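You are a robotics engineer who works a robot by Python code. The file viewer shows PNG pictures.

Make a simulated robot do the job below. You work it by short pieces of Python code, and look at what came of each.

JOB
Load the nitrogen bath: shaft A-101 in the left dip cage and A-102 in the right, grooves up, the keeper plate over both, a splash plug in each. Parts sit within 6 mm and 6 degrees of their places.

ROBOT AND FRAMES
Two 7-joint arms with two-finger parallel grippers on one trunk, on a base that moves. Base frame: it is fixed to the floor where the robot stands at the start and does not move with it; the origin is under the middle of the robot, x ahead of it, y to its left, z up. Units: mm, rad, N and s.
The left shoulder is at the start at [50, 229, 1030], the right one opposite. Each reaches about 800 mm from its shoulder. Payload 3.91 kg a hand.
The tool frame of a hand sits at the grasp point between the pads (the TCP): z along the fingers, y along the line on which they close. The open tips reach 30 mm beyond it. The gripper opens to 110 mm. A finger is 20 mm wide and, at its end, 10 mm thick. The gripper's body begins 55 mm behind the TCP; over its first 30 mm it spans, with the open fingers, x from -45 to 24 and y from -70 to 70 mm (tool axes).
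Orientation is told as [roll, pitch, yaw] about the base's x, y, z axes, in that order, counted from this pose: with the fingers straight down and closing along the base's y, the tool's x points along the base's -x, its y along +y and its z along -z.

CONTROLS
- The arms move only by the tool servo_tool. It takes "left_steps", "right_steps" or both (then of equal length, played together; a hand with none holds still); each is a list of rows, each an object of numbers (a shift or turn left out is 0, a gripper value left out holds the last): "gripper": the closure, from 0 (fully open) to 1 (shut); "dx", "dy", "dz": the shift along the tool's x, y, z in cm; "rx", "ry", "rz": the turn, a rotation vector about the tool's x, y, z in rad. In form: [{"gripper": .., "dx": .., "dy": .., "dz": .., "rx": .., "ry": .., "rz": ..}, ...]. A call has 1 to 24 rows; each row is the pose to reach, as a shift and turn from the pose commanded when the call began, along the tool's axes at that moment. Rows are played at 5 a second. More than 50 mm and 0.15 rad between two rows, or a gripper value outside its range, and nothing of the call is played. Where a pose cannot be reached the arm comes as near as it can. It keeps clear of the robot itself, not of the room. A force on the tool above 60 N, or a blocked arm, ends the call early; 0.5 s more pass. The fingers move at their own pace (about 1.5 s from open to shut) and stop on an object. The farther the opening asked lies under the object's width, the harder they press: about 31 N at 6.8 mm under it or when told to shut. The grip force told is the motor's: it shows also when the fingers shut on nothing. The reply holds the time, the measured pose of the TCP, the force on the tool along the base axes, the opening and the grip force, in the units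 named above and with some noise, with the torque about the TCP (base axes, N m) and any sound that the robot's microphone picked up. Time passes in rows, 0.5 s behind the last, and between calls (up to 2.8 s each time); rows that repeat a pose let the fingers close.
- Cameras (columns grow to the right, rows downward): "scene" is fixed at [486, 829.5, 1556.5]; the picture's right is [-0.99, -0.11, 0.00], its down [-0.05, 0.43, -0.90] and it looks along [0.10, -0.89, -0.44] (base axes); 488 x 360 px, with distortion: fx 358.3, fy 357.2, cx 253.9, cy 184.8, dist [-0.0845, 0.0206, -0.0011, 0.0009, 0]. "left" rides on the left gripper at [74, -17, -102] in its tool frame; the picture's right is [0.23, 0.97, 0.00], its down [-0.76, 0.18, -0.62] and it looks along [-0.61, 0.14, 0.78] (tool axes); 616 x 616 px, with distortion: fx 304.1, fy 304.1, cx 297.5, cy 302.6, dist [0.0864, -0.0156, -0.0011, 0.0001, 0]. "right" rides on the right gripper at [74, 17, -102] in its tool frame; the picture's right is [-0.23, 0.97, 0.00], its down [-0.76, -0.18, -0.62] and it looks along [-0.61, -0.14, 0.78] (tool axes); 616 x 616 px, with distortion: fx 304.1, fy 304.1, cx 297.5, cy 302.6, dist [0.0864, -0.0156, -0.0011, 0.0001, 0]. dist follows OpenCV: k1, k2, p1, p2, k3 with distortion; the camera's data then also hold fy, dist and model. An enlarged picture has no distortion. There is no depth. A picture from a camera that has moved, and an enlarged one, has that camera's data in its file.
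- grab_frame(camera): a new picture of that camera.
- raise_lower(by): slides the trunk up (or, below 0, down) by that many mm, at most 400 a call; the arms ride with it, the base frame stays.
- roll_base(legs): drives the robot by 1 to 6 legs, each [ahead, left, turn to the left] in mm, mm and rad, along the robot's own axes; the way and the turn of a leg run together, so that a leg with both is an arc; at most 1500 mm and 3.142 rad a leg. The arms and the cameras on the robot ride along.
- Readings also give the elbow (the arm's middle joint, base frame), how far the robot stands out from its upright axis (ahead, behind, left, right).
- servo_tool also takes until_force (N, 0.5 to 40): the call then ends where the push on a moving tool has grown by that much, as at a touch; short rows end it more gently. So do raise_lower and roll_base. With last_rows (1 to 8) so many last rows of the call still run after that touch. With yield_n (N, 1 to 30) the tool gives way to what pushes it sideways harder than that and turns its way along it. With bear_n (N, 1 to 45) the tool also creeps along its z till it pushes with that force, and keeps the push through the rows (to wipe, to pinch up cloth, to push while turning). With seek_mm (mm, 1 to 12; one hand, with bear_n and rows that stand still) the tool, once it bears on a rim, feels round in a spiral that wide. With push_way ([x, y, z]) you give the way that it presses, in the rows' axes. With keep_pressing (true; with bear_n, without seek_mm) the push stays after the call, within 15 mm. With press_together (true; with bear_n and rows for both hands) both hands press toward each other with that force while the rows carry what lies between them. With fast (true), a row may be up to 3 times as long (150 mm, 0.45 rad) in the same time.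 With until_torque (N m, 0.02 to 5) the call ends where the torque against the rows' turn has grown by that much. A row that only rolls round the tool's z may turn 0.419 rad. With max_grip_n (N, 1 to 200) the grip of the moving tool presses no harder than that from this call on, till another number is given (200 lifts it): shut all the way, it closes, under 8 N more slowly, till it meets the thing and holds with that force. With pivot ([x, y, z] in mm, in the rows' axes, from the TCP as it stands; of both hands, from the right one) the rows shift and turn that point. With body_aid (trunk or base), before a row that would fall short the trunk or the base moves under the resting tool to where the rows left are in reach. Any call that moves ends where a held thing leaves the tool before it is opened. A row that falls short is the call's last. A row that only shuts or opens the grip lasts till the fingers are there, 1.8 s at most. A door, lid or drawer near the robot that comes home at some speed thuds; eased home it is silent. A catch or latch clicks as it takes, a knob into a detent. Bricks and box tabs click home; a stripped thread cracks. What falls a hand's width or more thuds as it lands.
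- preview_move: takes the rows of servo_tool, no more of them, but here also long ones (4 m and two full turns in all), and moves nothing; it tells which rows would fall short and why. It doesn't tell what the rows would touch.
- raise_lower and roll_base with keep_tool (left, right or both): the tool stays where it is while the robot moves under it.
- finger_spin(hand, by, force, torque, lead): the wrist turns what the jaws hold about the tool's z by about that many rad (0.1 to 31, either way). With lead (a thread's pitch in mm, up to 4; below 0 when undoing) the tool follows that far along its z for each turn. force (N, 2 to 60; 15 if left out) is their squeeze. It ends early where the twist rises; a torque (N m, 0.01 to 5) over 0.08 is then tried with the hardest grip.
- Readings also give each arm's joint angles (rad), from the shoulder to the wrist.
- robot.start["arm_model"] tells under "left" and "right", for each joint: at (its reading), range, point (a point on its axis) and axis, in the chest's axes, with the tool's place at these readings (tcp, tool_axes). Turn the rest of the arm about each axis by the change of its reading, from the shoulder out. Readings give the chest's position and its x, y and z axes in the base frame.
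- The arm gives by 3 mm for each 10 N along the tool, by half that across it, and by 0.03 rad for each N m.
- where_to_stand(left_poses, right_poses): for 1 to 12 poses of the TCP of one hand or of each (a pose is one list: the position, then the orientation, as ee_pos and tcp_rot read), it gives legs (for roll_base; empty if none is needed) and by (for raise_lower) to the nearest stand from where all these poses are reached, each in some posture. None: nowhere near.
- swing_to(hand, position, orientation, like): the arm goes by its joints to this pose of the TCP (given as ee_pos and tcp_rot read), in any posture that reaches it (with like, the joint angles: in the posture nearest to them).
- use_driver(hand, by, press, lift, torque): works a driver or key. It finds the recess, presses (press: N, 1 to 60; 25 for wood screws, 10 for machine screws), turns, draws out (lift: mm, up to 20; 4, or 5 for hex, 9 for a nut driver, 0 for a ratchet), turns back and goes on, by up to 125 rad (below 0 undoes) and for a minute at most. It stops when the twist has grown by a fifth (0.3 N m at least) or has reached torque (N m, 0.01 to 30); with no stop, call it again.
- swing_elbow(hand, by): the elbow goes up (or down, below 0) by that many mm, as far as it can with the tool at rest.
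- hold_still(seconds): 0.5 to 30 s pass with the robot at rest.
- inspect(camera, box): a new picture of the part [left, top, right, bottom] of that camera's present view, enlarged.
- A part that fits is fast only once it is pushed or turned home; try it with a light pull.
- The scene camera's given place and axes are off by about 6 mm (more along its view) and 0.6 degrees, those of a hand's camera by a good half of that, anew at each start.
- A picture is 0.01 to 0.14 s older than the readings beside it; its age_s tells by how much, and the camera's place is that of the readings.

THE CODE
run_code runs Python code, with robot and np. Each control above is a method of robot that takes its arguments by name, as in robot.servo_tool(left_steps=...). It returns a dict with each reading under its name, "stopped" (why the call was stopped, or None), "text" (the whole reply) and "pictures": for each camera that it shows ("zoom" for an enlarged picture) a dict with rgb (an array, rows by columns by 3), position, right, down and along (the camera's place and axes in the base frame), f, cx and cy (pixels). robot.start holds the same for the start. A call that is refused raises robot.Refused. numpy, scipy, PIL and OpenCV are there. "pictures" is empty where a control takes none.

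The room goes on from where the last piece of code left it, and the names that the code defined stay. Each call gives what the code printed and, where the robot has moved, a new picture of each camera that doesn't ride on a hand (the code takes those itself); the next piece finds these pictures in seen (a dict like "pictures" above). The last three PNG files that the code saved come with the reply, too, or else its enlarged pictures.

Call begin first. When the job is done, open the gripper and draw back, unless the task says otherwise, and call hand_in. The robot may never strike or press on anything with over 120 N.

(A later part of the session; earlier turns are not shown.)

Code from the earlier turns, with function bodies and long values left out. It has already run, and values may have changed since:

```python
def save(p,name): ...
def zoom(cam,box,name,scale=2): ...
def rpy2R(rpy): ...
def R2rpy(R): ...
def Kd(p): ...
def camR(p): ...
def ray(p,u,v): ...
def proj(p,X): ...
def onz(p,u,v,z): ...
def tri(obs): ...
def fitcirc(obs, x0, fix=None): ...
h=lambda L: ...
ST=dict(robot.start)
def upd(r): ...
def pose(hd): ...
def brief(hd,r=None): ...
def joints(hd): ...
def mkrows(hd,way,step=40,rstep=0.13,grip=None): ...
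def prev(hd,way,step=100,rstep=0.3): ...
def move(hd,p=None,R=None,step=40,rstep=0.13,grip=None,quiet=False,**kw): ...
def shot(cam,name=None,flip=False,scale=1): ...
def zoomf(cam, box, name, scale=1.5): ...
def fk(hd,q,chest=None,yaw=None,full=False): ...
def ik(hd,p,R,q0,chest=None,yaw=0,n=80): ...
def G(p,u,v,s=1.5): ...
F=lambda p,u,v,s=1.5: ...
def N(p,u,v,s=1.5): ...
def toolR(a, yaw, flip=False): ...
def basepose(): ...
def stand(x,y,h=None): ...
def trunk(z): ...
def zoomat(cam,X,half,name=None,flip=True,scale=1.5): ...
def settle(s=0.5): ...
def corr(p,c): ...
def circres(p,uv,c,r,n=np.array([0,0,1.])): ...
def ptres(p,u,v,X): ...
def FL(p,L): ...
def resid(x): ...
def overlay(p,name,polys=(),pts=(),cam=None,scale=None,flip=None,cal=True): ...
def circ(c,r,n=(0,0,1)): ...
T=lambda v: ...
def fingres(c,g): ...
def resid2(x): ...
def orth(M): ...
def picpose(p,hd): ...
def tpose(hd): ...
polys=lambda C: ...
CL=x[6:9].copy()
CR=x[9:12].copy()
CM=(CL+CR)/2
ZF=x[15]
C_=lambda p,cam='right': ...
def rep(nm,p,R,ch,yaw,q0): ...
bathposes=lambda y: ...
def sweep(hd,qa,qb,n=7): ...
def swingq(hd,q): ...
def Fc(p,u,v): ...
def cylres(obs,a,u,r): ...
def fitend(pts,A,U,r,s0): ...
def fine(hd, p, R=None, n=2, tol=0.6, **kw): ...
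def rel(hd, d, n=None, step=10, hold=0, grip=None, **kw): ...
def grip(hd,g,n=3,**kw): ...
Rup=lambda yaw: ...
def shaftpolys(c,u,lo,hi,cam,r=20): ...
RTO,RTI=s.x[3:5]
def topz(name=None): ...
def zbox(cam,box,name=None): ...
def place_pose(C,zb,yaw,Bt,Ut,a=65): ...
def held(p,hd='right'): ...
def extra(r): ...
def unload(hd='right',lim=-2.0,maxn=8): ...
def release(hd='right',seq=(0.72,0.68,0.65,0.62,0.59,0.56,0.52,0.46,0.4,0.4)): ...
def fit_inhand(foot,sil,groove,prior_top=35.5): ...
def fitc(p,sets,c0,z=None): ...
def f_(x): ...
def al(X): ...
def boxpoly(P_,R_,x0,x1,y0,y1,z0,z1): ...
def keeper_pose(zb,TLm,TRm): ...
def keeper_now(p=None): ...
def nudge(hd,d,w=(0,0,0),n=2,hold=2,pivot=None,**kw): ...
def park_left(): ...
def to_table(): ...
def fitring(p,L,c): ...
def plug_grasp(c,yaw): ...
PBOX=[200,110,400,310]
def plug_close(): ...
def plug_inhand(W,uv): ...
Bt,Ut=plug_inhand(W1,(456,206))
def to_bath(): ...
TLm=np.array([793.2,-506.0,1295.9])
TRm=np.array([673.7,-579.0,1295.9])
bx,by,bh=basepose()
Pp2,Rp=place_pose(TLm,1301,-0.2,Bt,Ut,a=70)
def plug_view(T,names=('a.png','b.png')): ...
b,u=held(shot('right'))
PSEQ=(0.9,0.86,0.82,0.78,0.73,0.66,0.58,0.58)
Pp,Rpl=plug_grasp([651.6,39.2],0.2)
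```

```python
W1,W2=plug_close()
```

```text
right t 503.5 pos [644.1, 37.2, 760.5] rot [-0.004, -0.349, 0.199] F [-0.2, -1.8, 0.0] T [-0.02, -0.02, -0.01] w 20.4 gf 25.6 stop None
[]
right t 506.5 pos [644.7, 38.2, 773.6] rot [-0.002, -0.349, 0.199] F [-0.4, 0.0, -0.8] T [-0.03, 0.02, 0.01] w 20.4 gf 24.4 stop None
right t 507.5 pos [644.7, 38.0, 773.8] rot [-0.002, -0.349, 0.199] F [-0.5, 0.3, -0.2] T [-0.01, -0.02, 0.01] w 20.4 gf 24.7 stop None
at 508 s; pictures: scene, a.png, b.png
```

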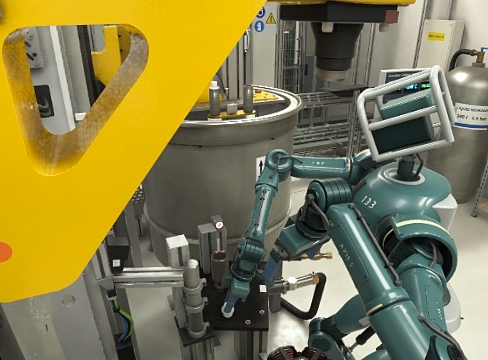

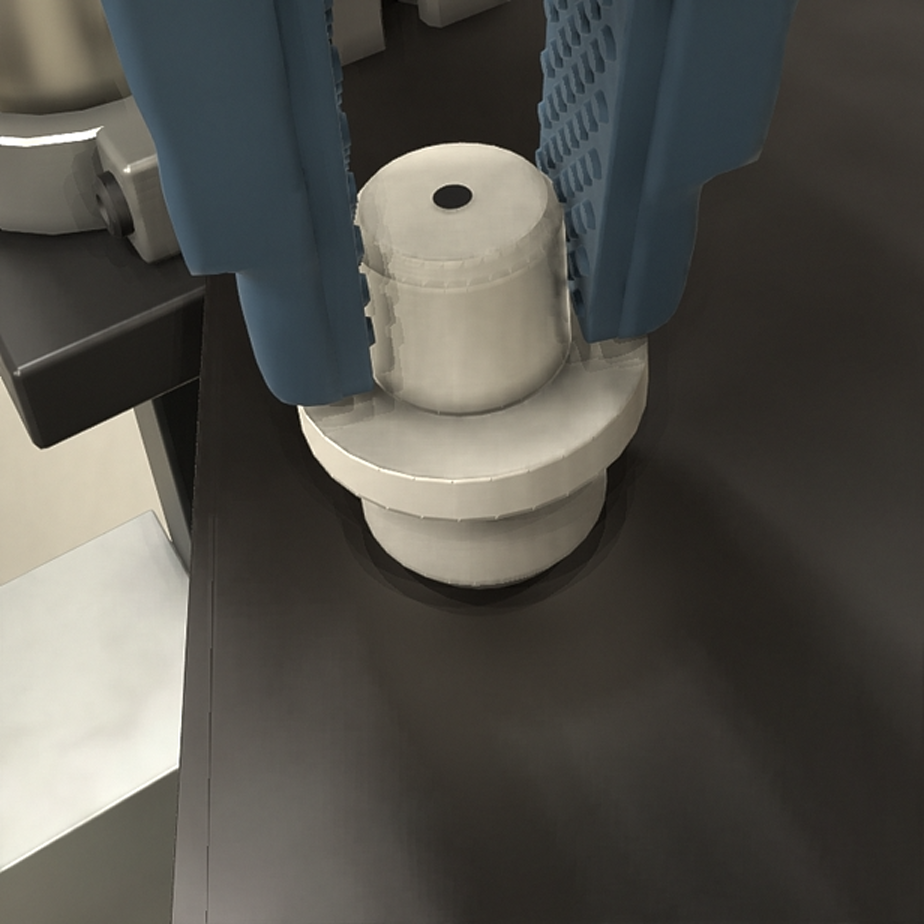

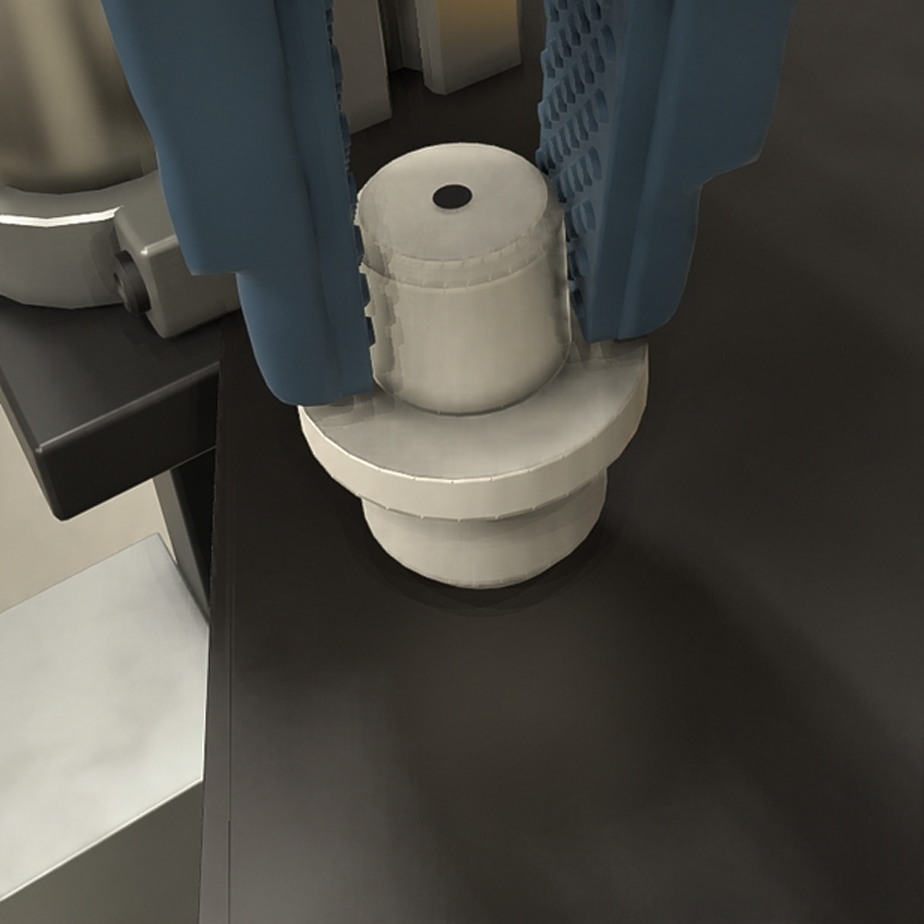

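```python
Bt,Ut=plug_inhand(W1,(452,196)); print(Bt,Ut)
to_bath()
zbox('right',PBOX,'c.png')
Pp,Rp=place_pose(TRm,1330,-0.3,Bt,Ut,a=70); print(Pp)
pv=prev('right',[(Pp,Rp),(Pp-[0,0,58],Rp)],step=30)
assert 'every row' in pv['text']
move('right',Pp,Rp,step=20,rstep=0.06,quiet=True); joints('right')
bx,by,bh=basepose()
move('left',[bx+430,by+100,1350],rpy2R([0,-0.5,-1.1]),quiet=True)
move('left',[700,-290,1340],rpy2R([0,-0.85,-1.65]),step=25,quiet=True); joints('left')
Pp2,Rp=place_pose(TRm,1301,-0.3,Bt,Ut,a=70)
move('right',Pp2+[0,0,6],Rp,step=8,quiet=True); fine('right',Pp2,Rp); settle()
X1,X2=plug_view(TRm)
```

```text
top [653.659  39.491 746.6  ]
[12.801  0.143 59.242] [-0.343 -0.004 -0.939]
    ["right joints allow a turn about the tool's z of: [1.571, -4.363]", 'stops so far: 1']
    ["right joints allow a turn about the tool's z of: [2.094, -4.189]", 'stops so far: 1']
trunk [169.2, -31.1, 1280.5] []
    ["right joints allow a turn about the tool's z of: [2.269, -4.014]", 'stops so far: 1']
stand [ 224.7   -198.8      0.009] None []
right t 518.5 pos [677.7, -365.8, 1396.0] rot [-0.005, -0.347, 0.006] F [-0.6, -0.2, -0.3] T [-0.01, -0.01, -0.04] w 20.7 gf 25.4 stop None
[ 665.791 -576.483 1390.038]
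10 rows: every row is in reach
    ["right joints allow a turn about the tool's z of: [2.269, -3.665]", 'stops so far: 1']
right q [2.531, 1.066, -1.894, 1.604, 1.777, -1.845, 0.792] elbow [384.6, -689.6, 1411.3] chest [225.1, -199.2, 1281.1] base [223.9, -203.5, 0.008]
    ["left joints allow a turn about the tool's z of: [3.142, -3.491]", 'stops so far: 1']
left t 525.1 pos [702.8, -291.3, 1342.5] rot [-0.003, -0.852, -1.649] F [-0.2, 0.3, 0.2] T [0.0, 0.02, -0.01] w 110.0 gf 0.0 stop None
   err mm 4.0 rad 0.003
    ["left joints allow a turn about the tool's z of: [2.443, -3.84]", 'stops so far: 1']
left q [1.707, 0.216, -1.148, 1.299, 2.005, -1.293, -0.504] elbow [574.7, 79.7, 1332.2] chest [225.7, -200.2, 1280.6] base [223.9, -203.5, 0.008]
    ["right joints allow a turn about the tool's z of: [2.094, -3.84]", 'stops so far: 1']
right t 527.5 pos [665.2, -577.5, 1360.5] rot [-0.003, -0.35, -0.3] F [0.8, 0.3, -0.2] T [-0.03, 0.0, -0.01] w 20.7 gf 25.0 stop None
plug foot [ 673.129 -581.956 1300.475] [-0.    -0.001  1.   ]
at 528 s; pictures: scene, c.png, a.png, b.png
```

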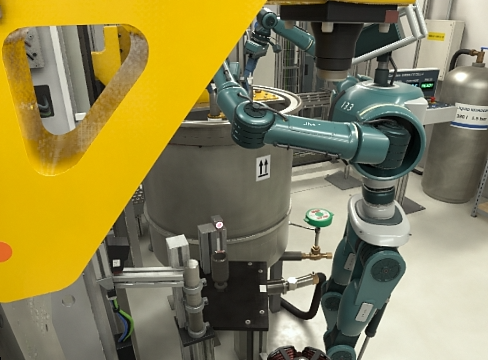

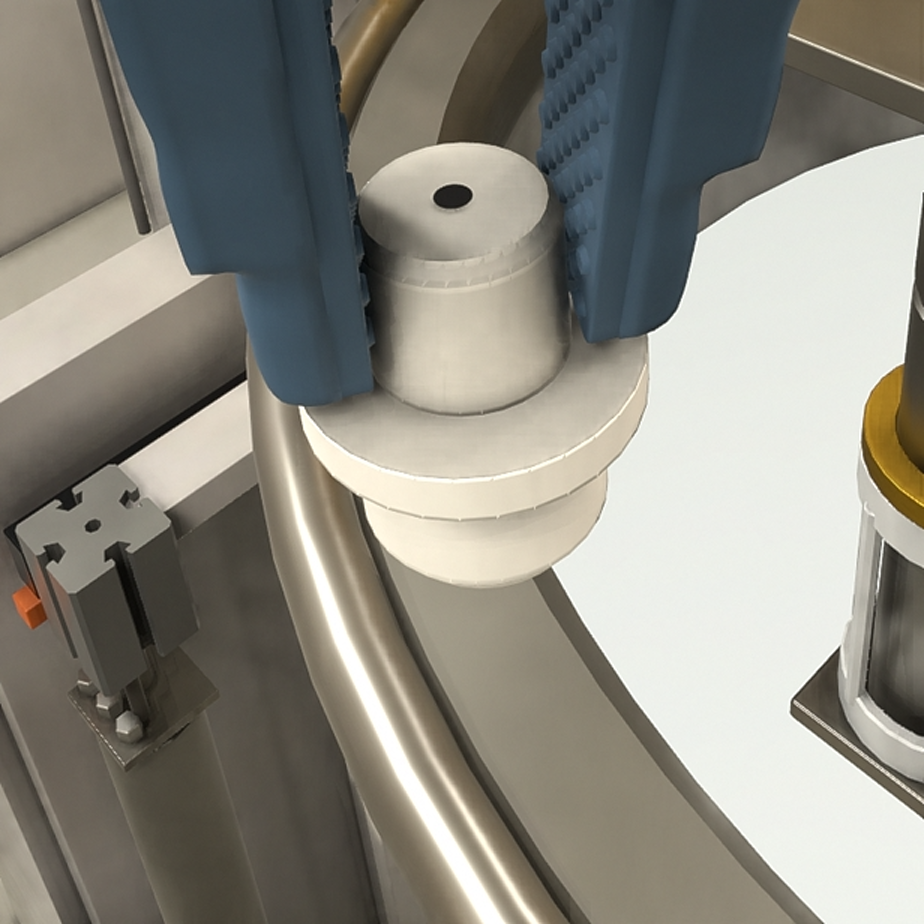

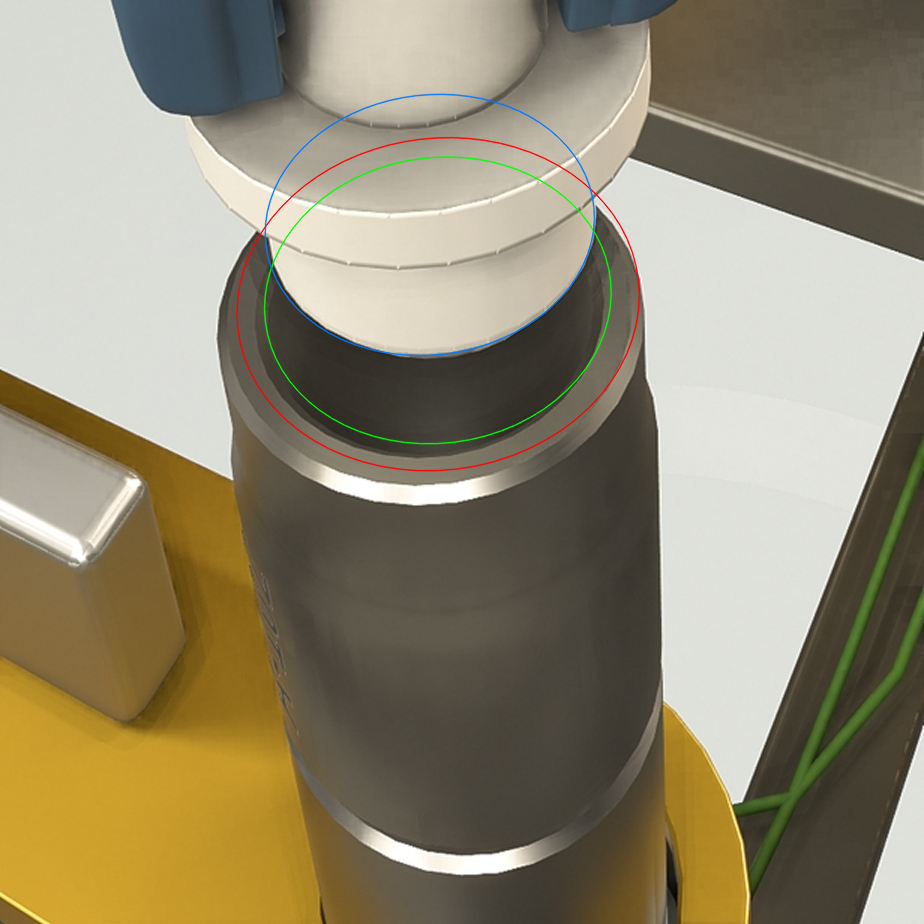

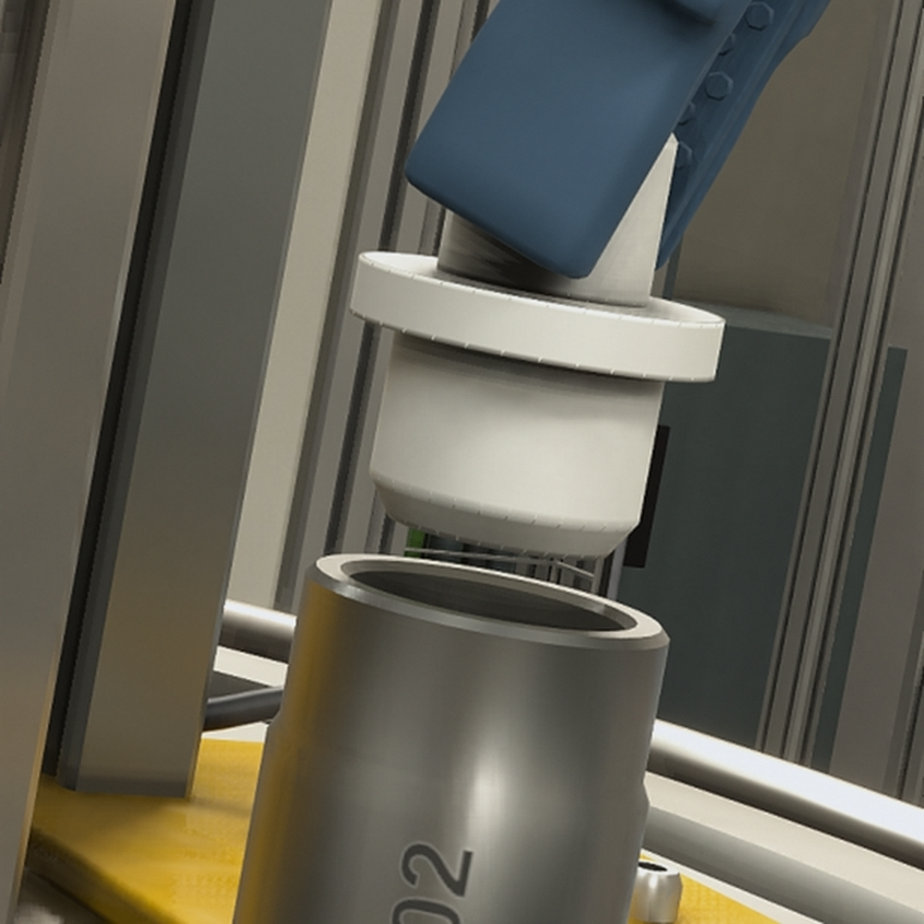

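```python
nudge('right',[-0.05,0.85,-1],n=1)
rel('right',[0,0,-19],step=1.0,until_force=4,hold=1); b,u=held(shot('right')); print(b,u)
if not ST['stopped']: rel('right',[0,0,-11],step=0.7,until_force=4)
settle(); brief('right')
X1,X2=plug_view(TRm)
```

```text
right t 528.7 pos [665.7, -576.3, 1360.7] rot [-0.003, -0.35, -0.3] F [0.3, 0.3, 0.4] T [-0.01, 0.01, -0.02] w 20.7 gf 25.3 stop None
right t 532.9 pos [665.6, -576.5, 1342.0] rot [-0.003, -0.35, -0.3] F [0.0, 0.6, 0.2] T [-0.03, 0.02, -0.03] w 20.7 gf 24.8 stop None
[ 673.442 -579.912 1281.628] [ 0.    -0.001  1.   ]
right t 536.2 pos [666.5, -575.8, 1334.5] rot [0.0, -0.351, -0.302] F [0.3, 0.5, 0.5] T [0.08, -0.01, 0.01] w 20.7 gf 25.4 stop stopped in row 14 (right hand): the force on the tool changed by as much as was asked; the commanded pose now lies on the row's line, as far along as the tool got
    ["stopped in row 14 (right hand): the force on the tool changed by as much as was asked; the commanded pose now lies on the row's line, as far along as the tool got"]
right t 536.7 pos [666.5, -575.8, 1334.5] rot [-0.002, -0.349, -0.299] F [-0.6, 0.4, 0.4] T [0.02, -0.03, 0.01] w 20.7 gf 25.0 stop None
plug foot [ 672.935 -579.618 1274.042] [-0.  0.  1.]
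at 537 s; pictures: scene, a.png, b.png
```

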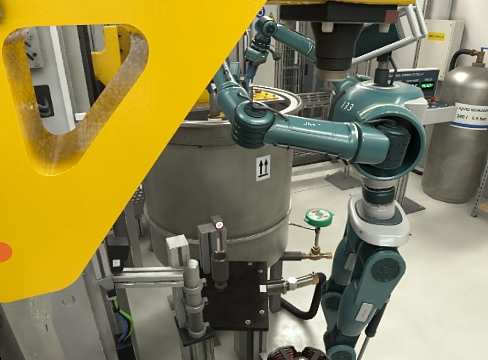

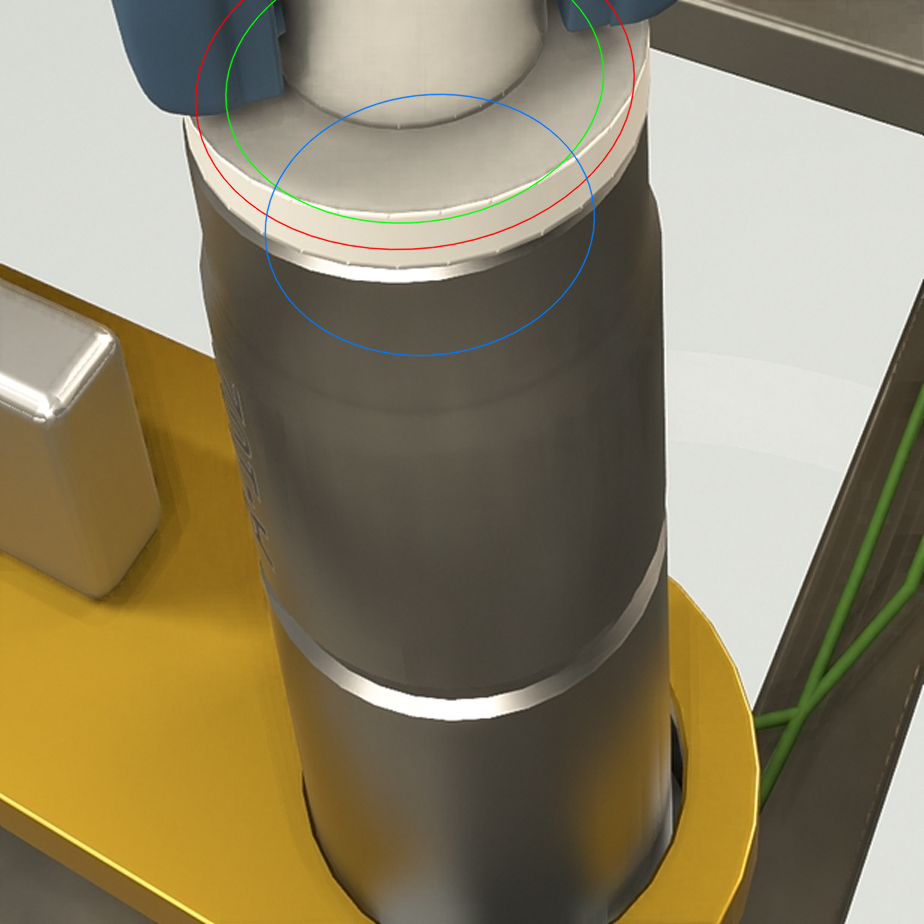

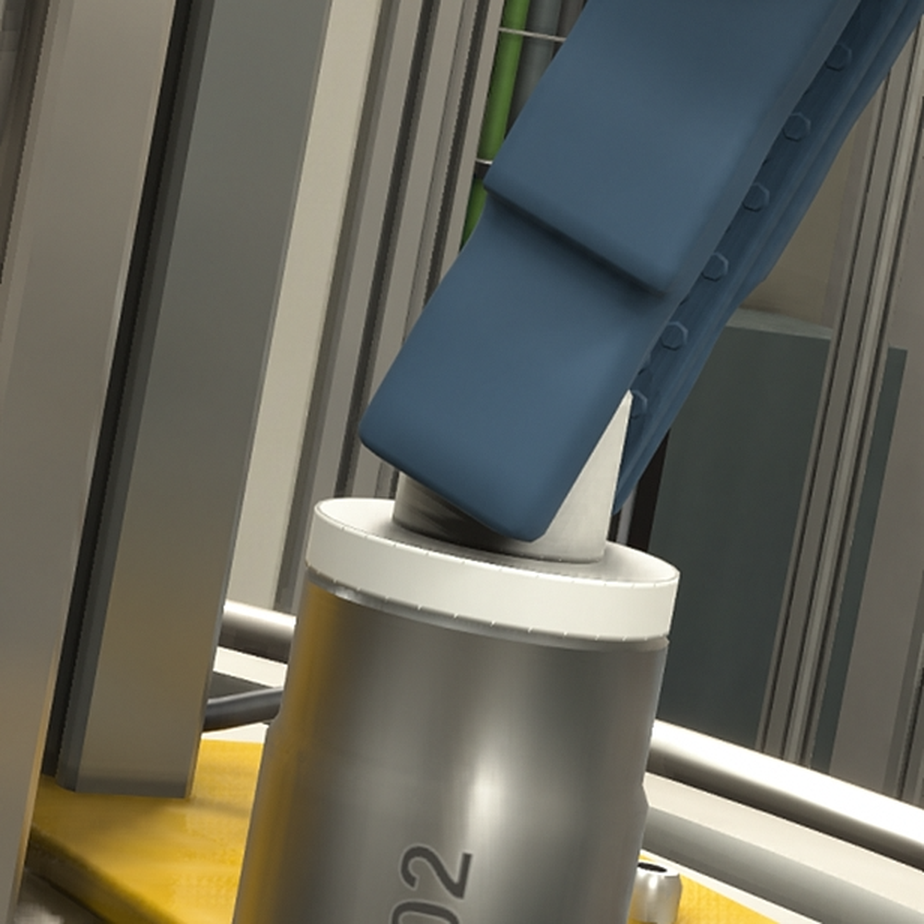

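```python
release(seq=PSEQ)
rel('right',[-15,4,55],step=8,until_force=5,hold=1)
park_left()
move('right',[655,-430,1385],rpy2R([0,-0.5,-0.85]),step=25,grip=0.0,quiet=True); settle(1); brief('right')
polys=[]
for C in (CL,CR): polys+=[circ([C[0],C[1],ZF+210+5.6],19),circ([C[0],C[1],ZF+210+25.2],9.3),circ([C[0],C[1],C[2]+8],21.2),circ([C[0],C[1],ZF],28)]
z=zoomat('right',CM+[0,0,50],140); overlay(z,'a.png',polys); overlay(z,'b.png'); FIN=z
zoomat('scene',CM+[0,0,70],40,'c.png')
```

```text
right t 538.8 pos [666.5, -575.8, 1334.5] rot [-0.002, -0.349, -0.302] F [-1.0, -0.3, -0.5] T [0.0, 0.05, -0.02] w 46.3 gf 0.0 stop None
[]
right t 541.6 pos [651.0, -571.7, 1387.4] rot [-0.002, -0.349, -0.302] F [-0.1, -0.4, -0.5] T [0.01, 0.02, -0.01] w 46.3 gf 0.1 stop None
left t 543.4 pos [653.6, -101.3, 1348.6] rot [0.001, -0.503, -1.102] F [0.4, 0.3, -0.6] T [0.03, 0.02, 0.01] w 110.0 gf 0.0 stop None
   err mm 3.2 rad 0.003
    ["left joints allow a turn about the tool's z of: [3.142, -3.491]", 'stops so far: 1']
    ["left joints allow a turn about the tool's z of: [3.316, -2.793]", 'stops so far: 1']
left q [1.892, 1.386, -1.119, 2.295, 2.075, -1.684, 0.244] elbow [340.5, 331.2, 1314.7] chest [225.4, -200.3, 1282.0] base [224.0, -203.6, 0.008]
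    ["right joints allow a turn about the tool's z of: [1.222, -4.712]", 'stops so far: 1']
right t 548.0 pos [652.6, -428.8, 1385.5] rot [0.001, -0.504, -0.849] F [-0.5, 0.5, -0.3] T [-0.04, -0.02, -0.01] w 110.0 gf 0.1 stop None
at 548 s; pictures: scene, a.png, b.png, c.png
```

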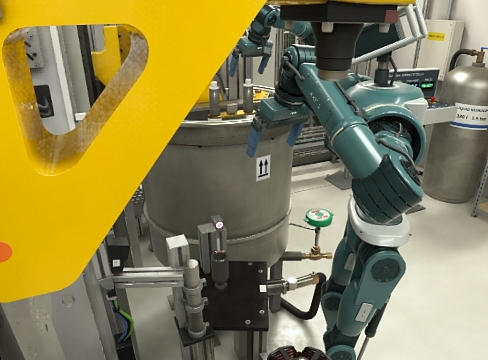

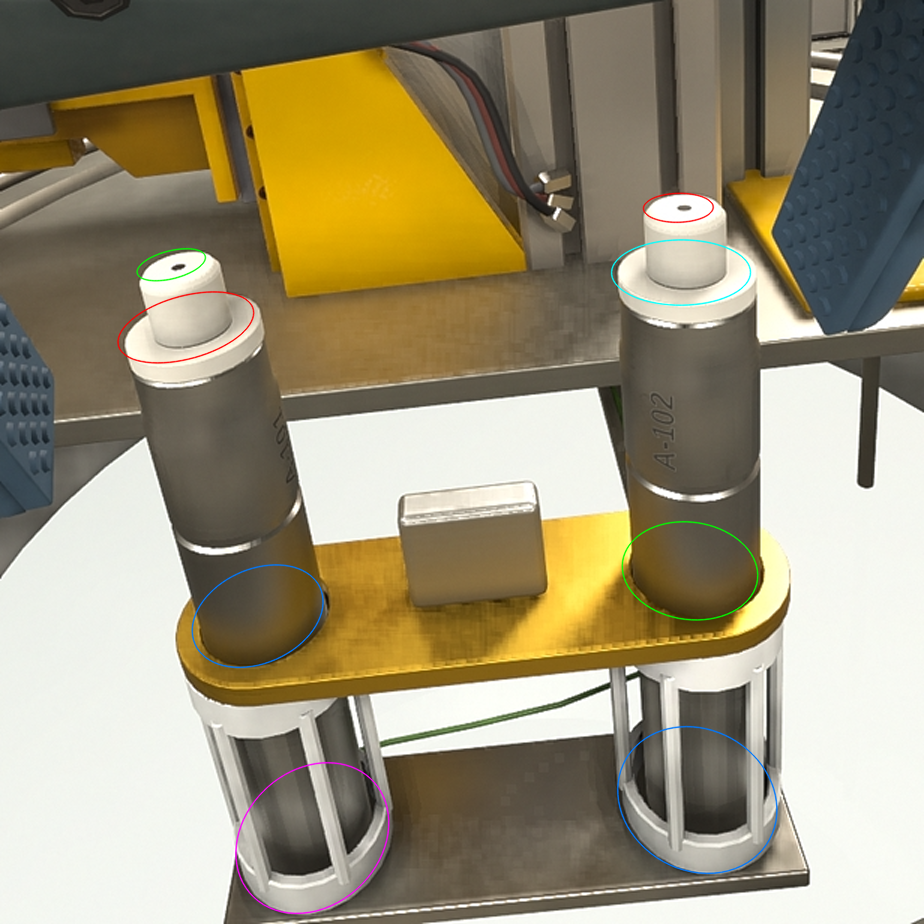

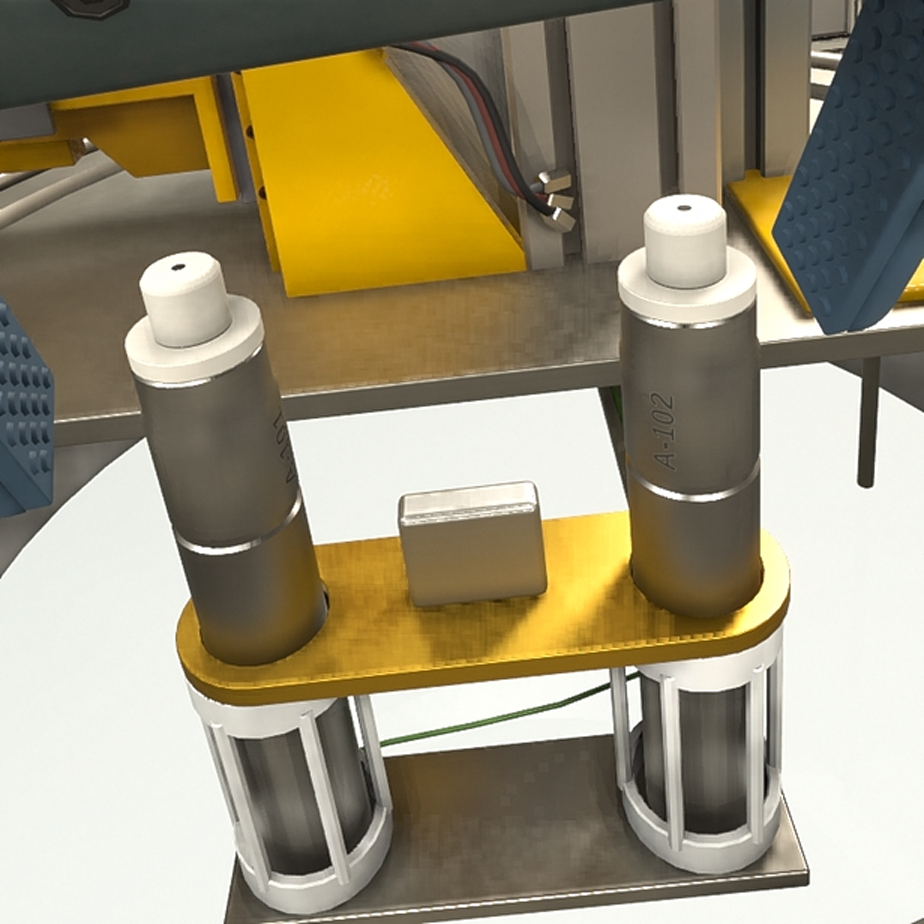

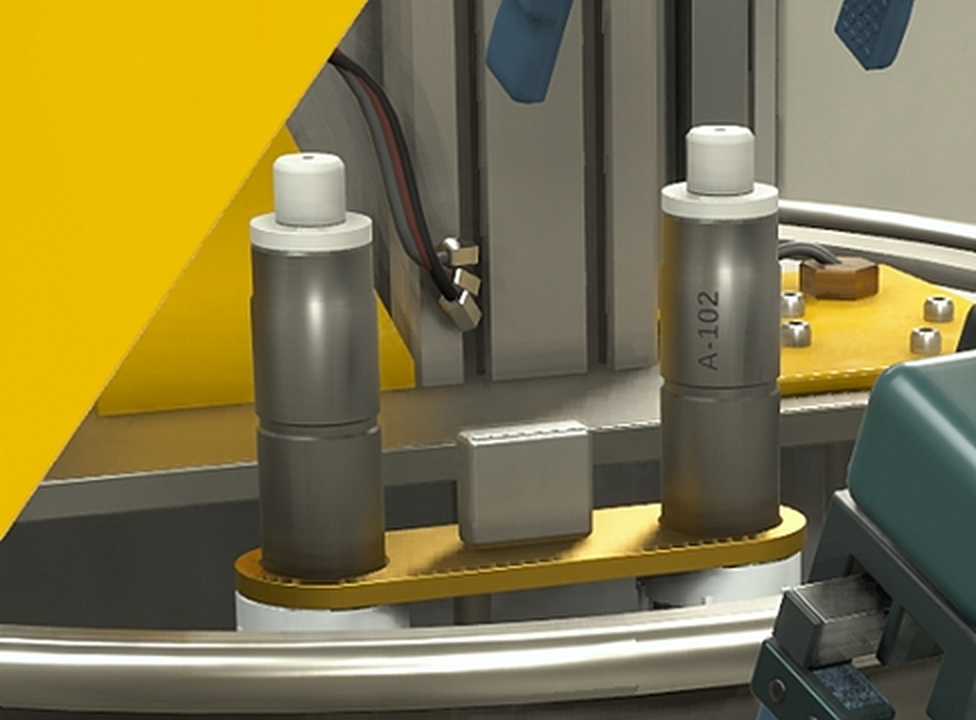

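```python
move('right',[600,-400,1380],rpy2R([0,-0.5,-0.5]),quiet=True)
stand(50,-90); settle(2); brief('right'); brief('left')
zoomat('scene',CM+[0,0,70],40,'c.png')
```

```text
["right joints allow a turn about the tool's z of: [1.396, -4.538]", 'stops so far: 1']
stand [ 53.3   -91.3     0.009] None []
right t 553.1 pos [427.9, -291.9, 1380.4] rot [-0.005, -0.499, -0.494] F [0.0, -0.7, 0.3] T [0.01, 0.02, -0.02] w 110.0 gf 0.0 stop None
left t 553.1 pos [355.3, 168.1, 1292.5] rot [-0.002, -0.4, -0.798] F [-0.9, -0.6, -0.1] T [0.02, 0.03, -0.02] w 110.0 gf 0.2 stop None
at 553 s; pictures: scene, c.png
```

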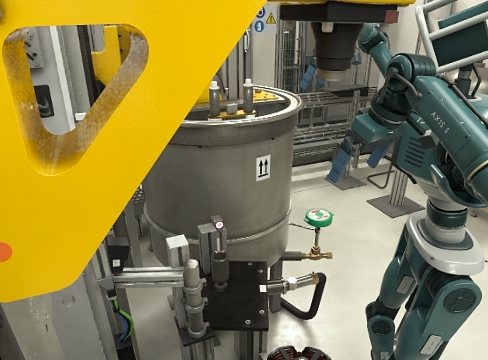

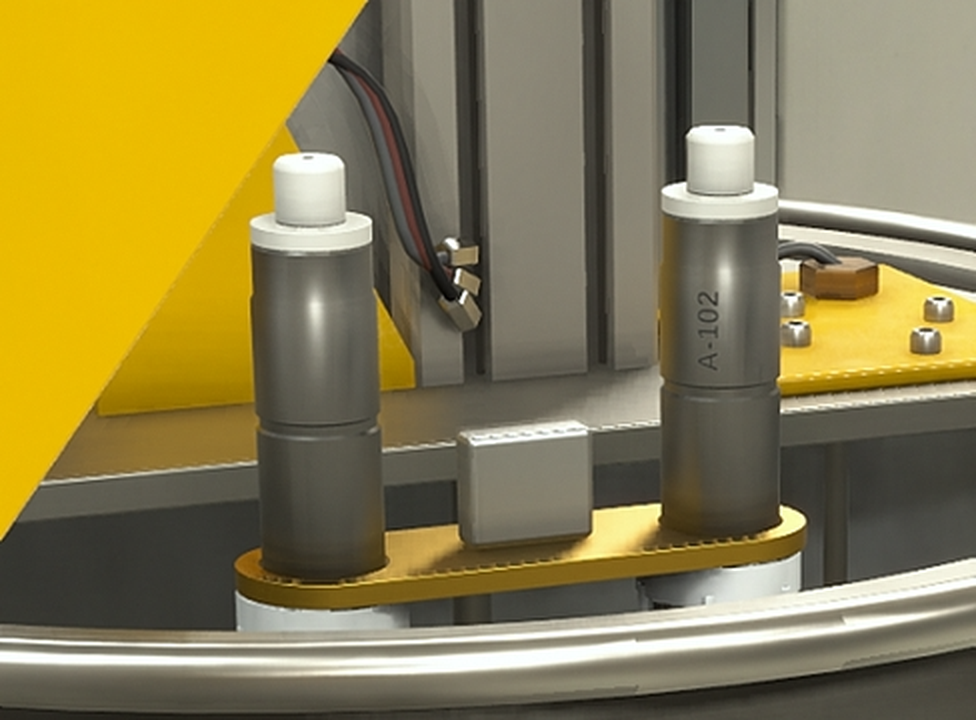

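Request:
hand_in()

```text
Handed in.
```

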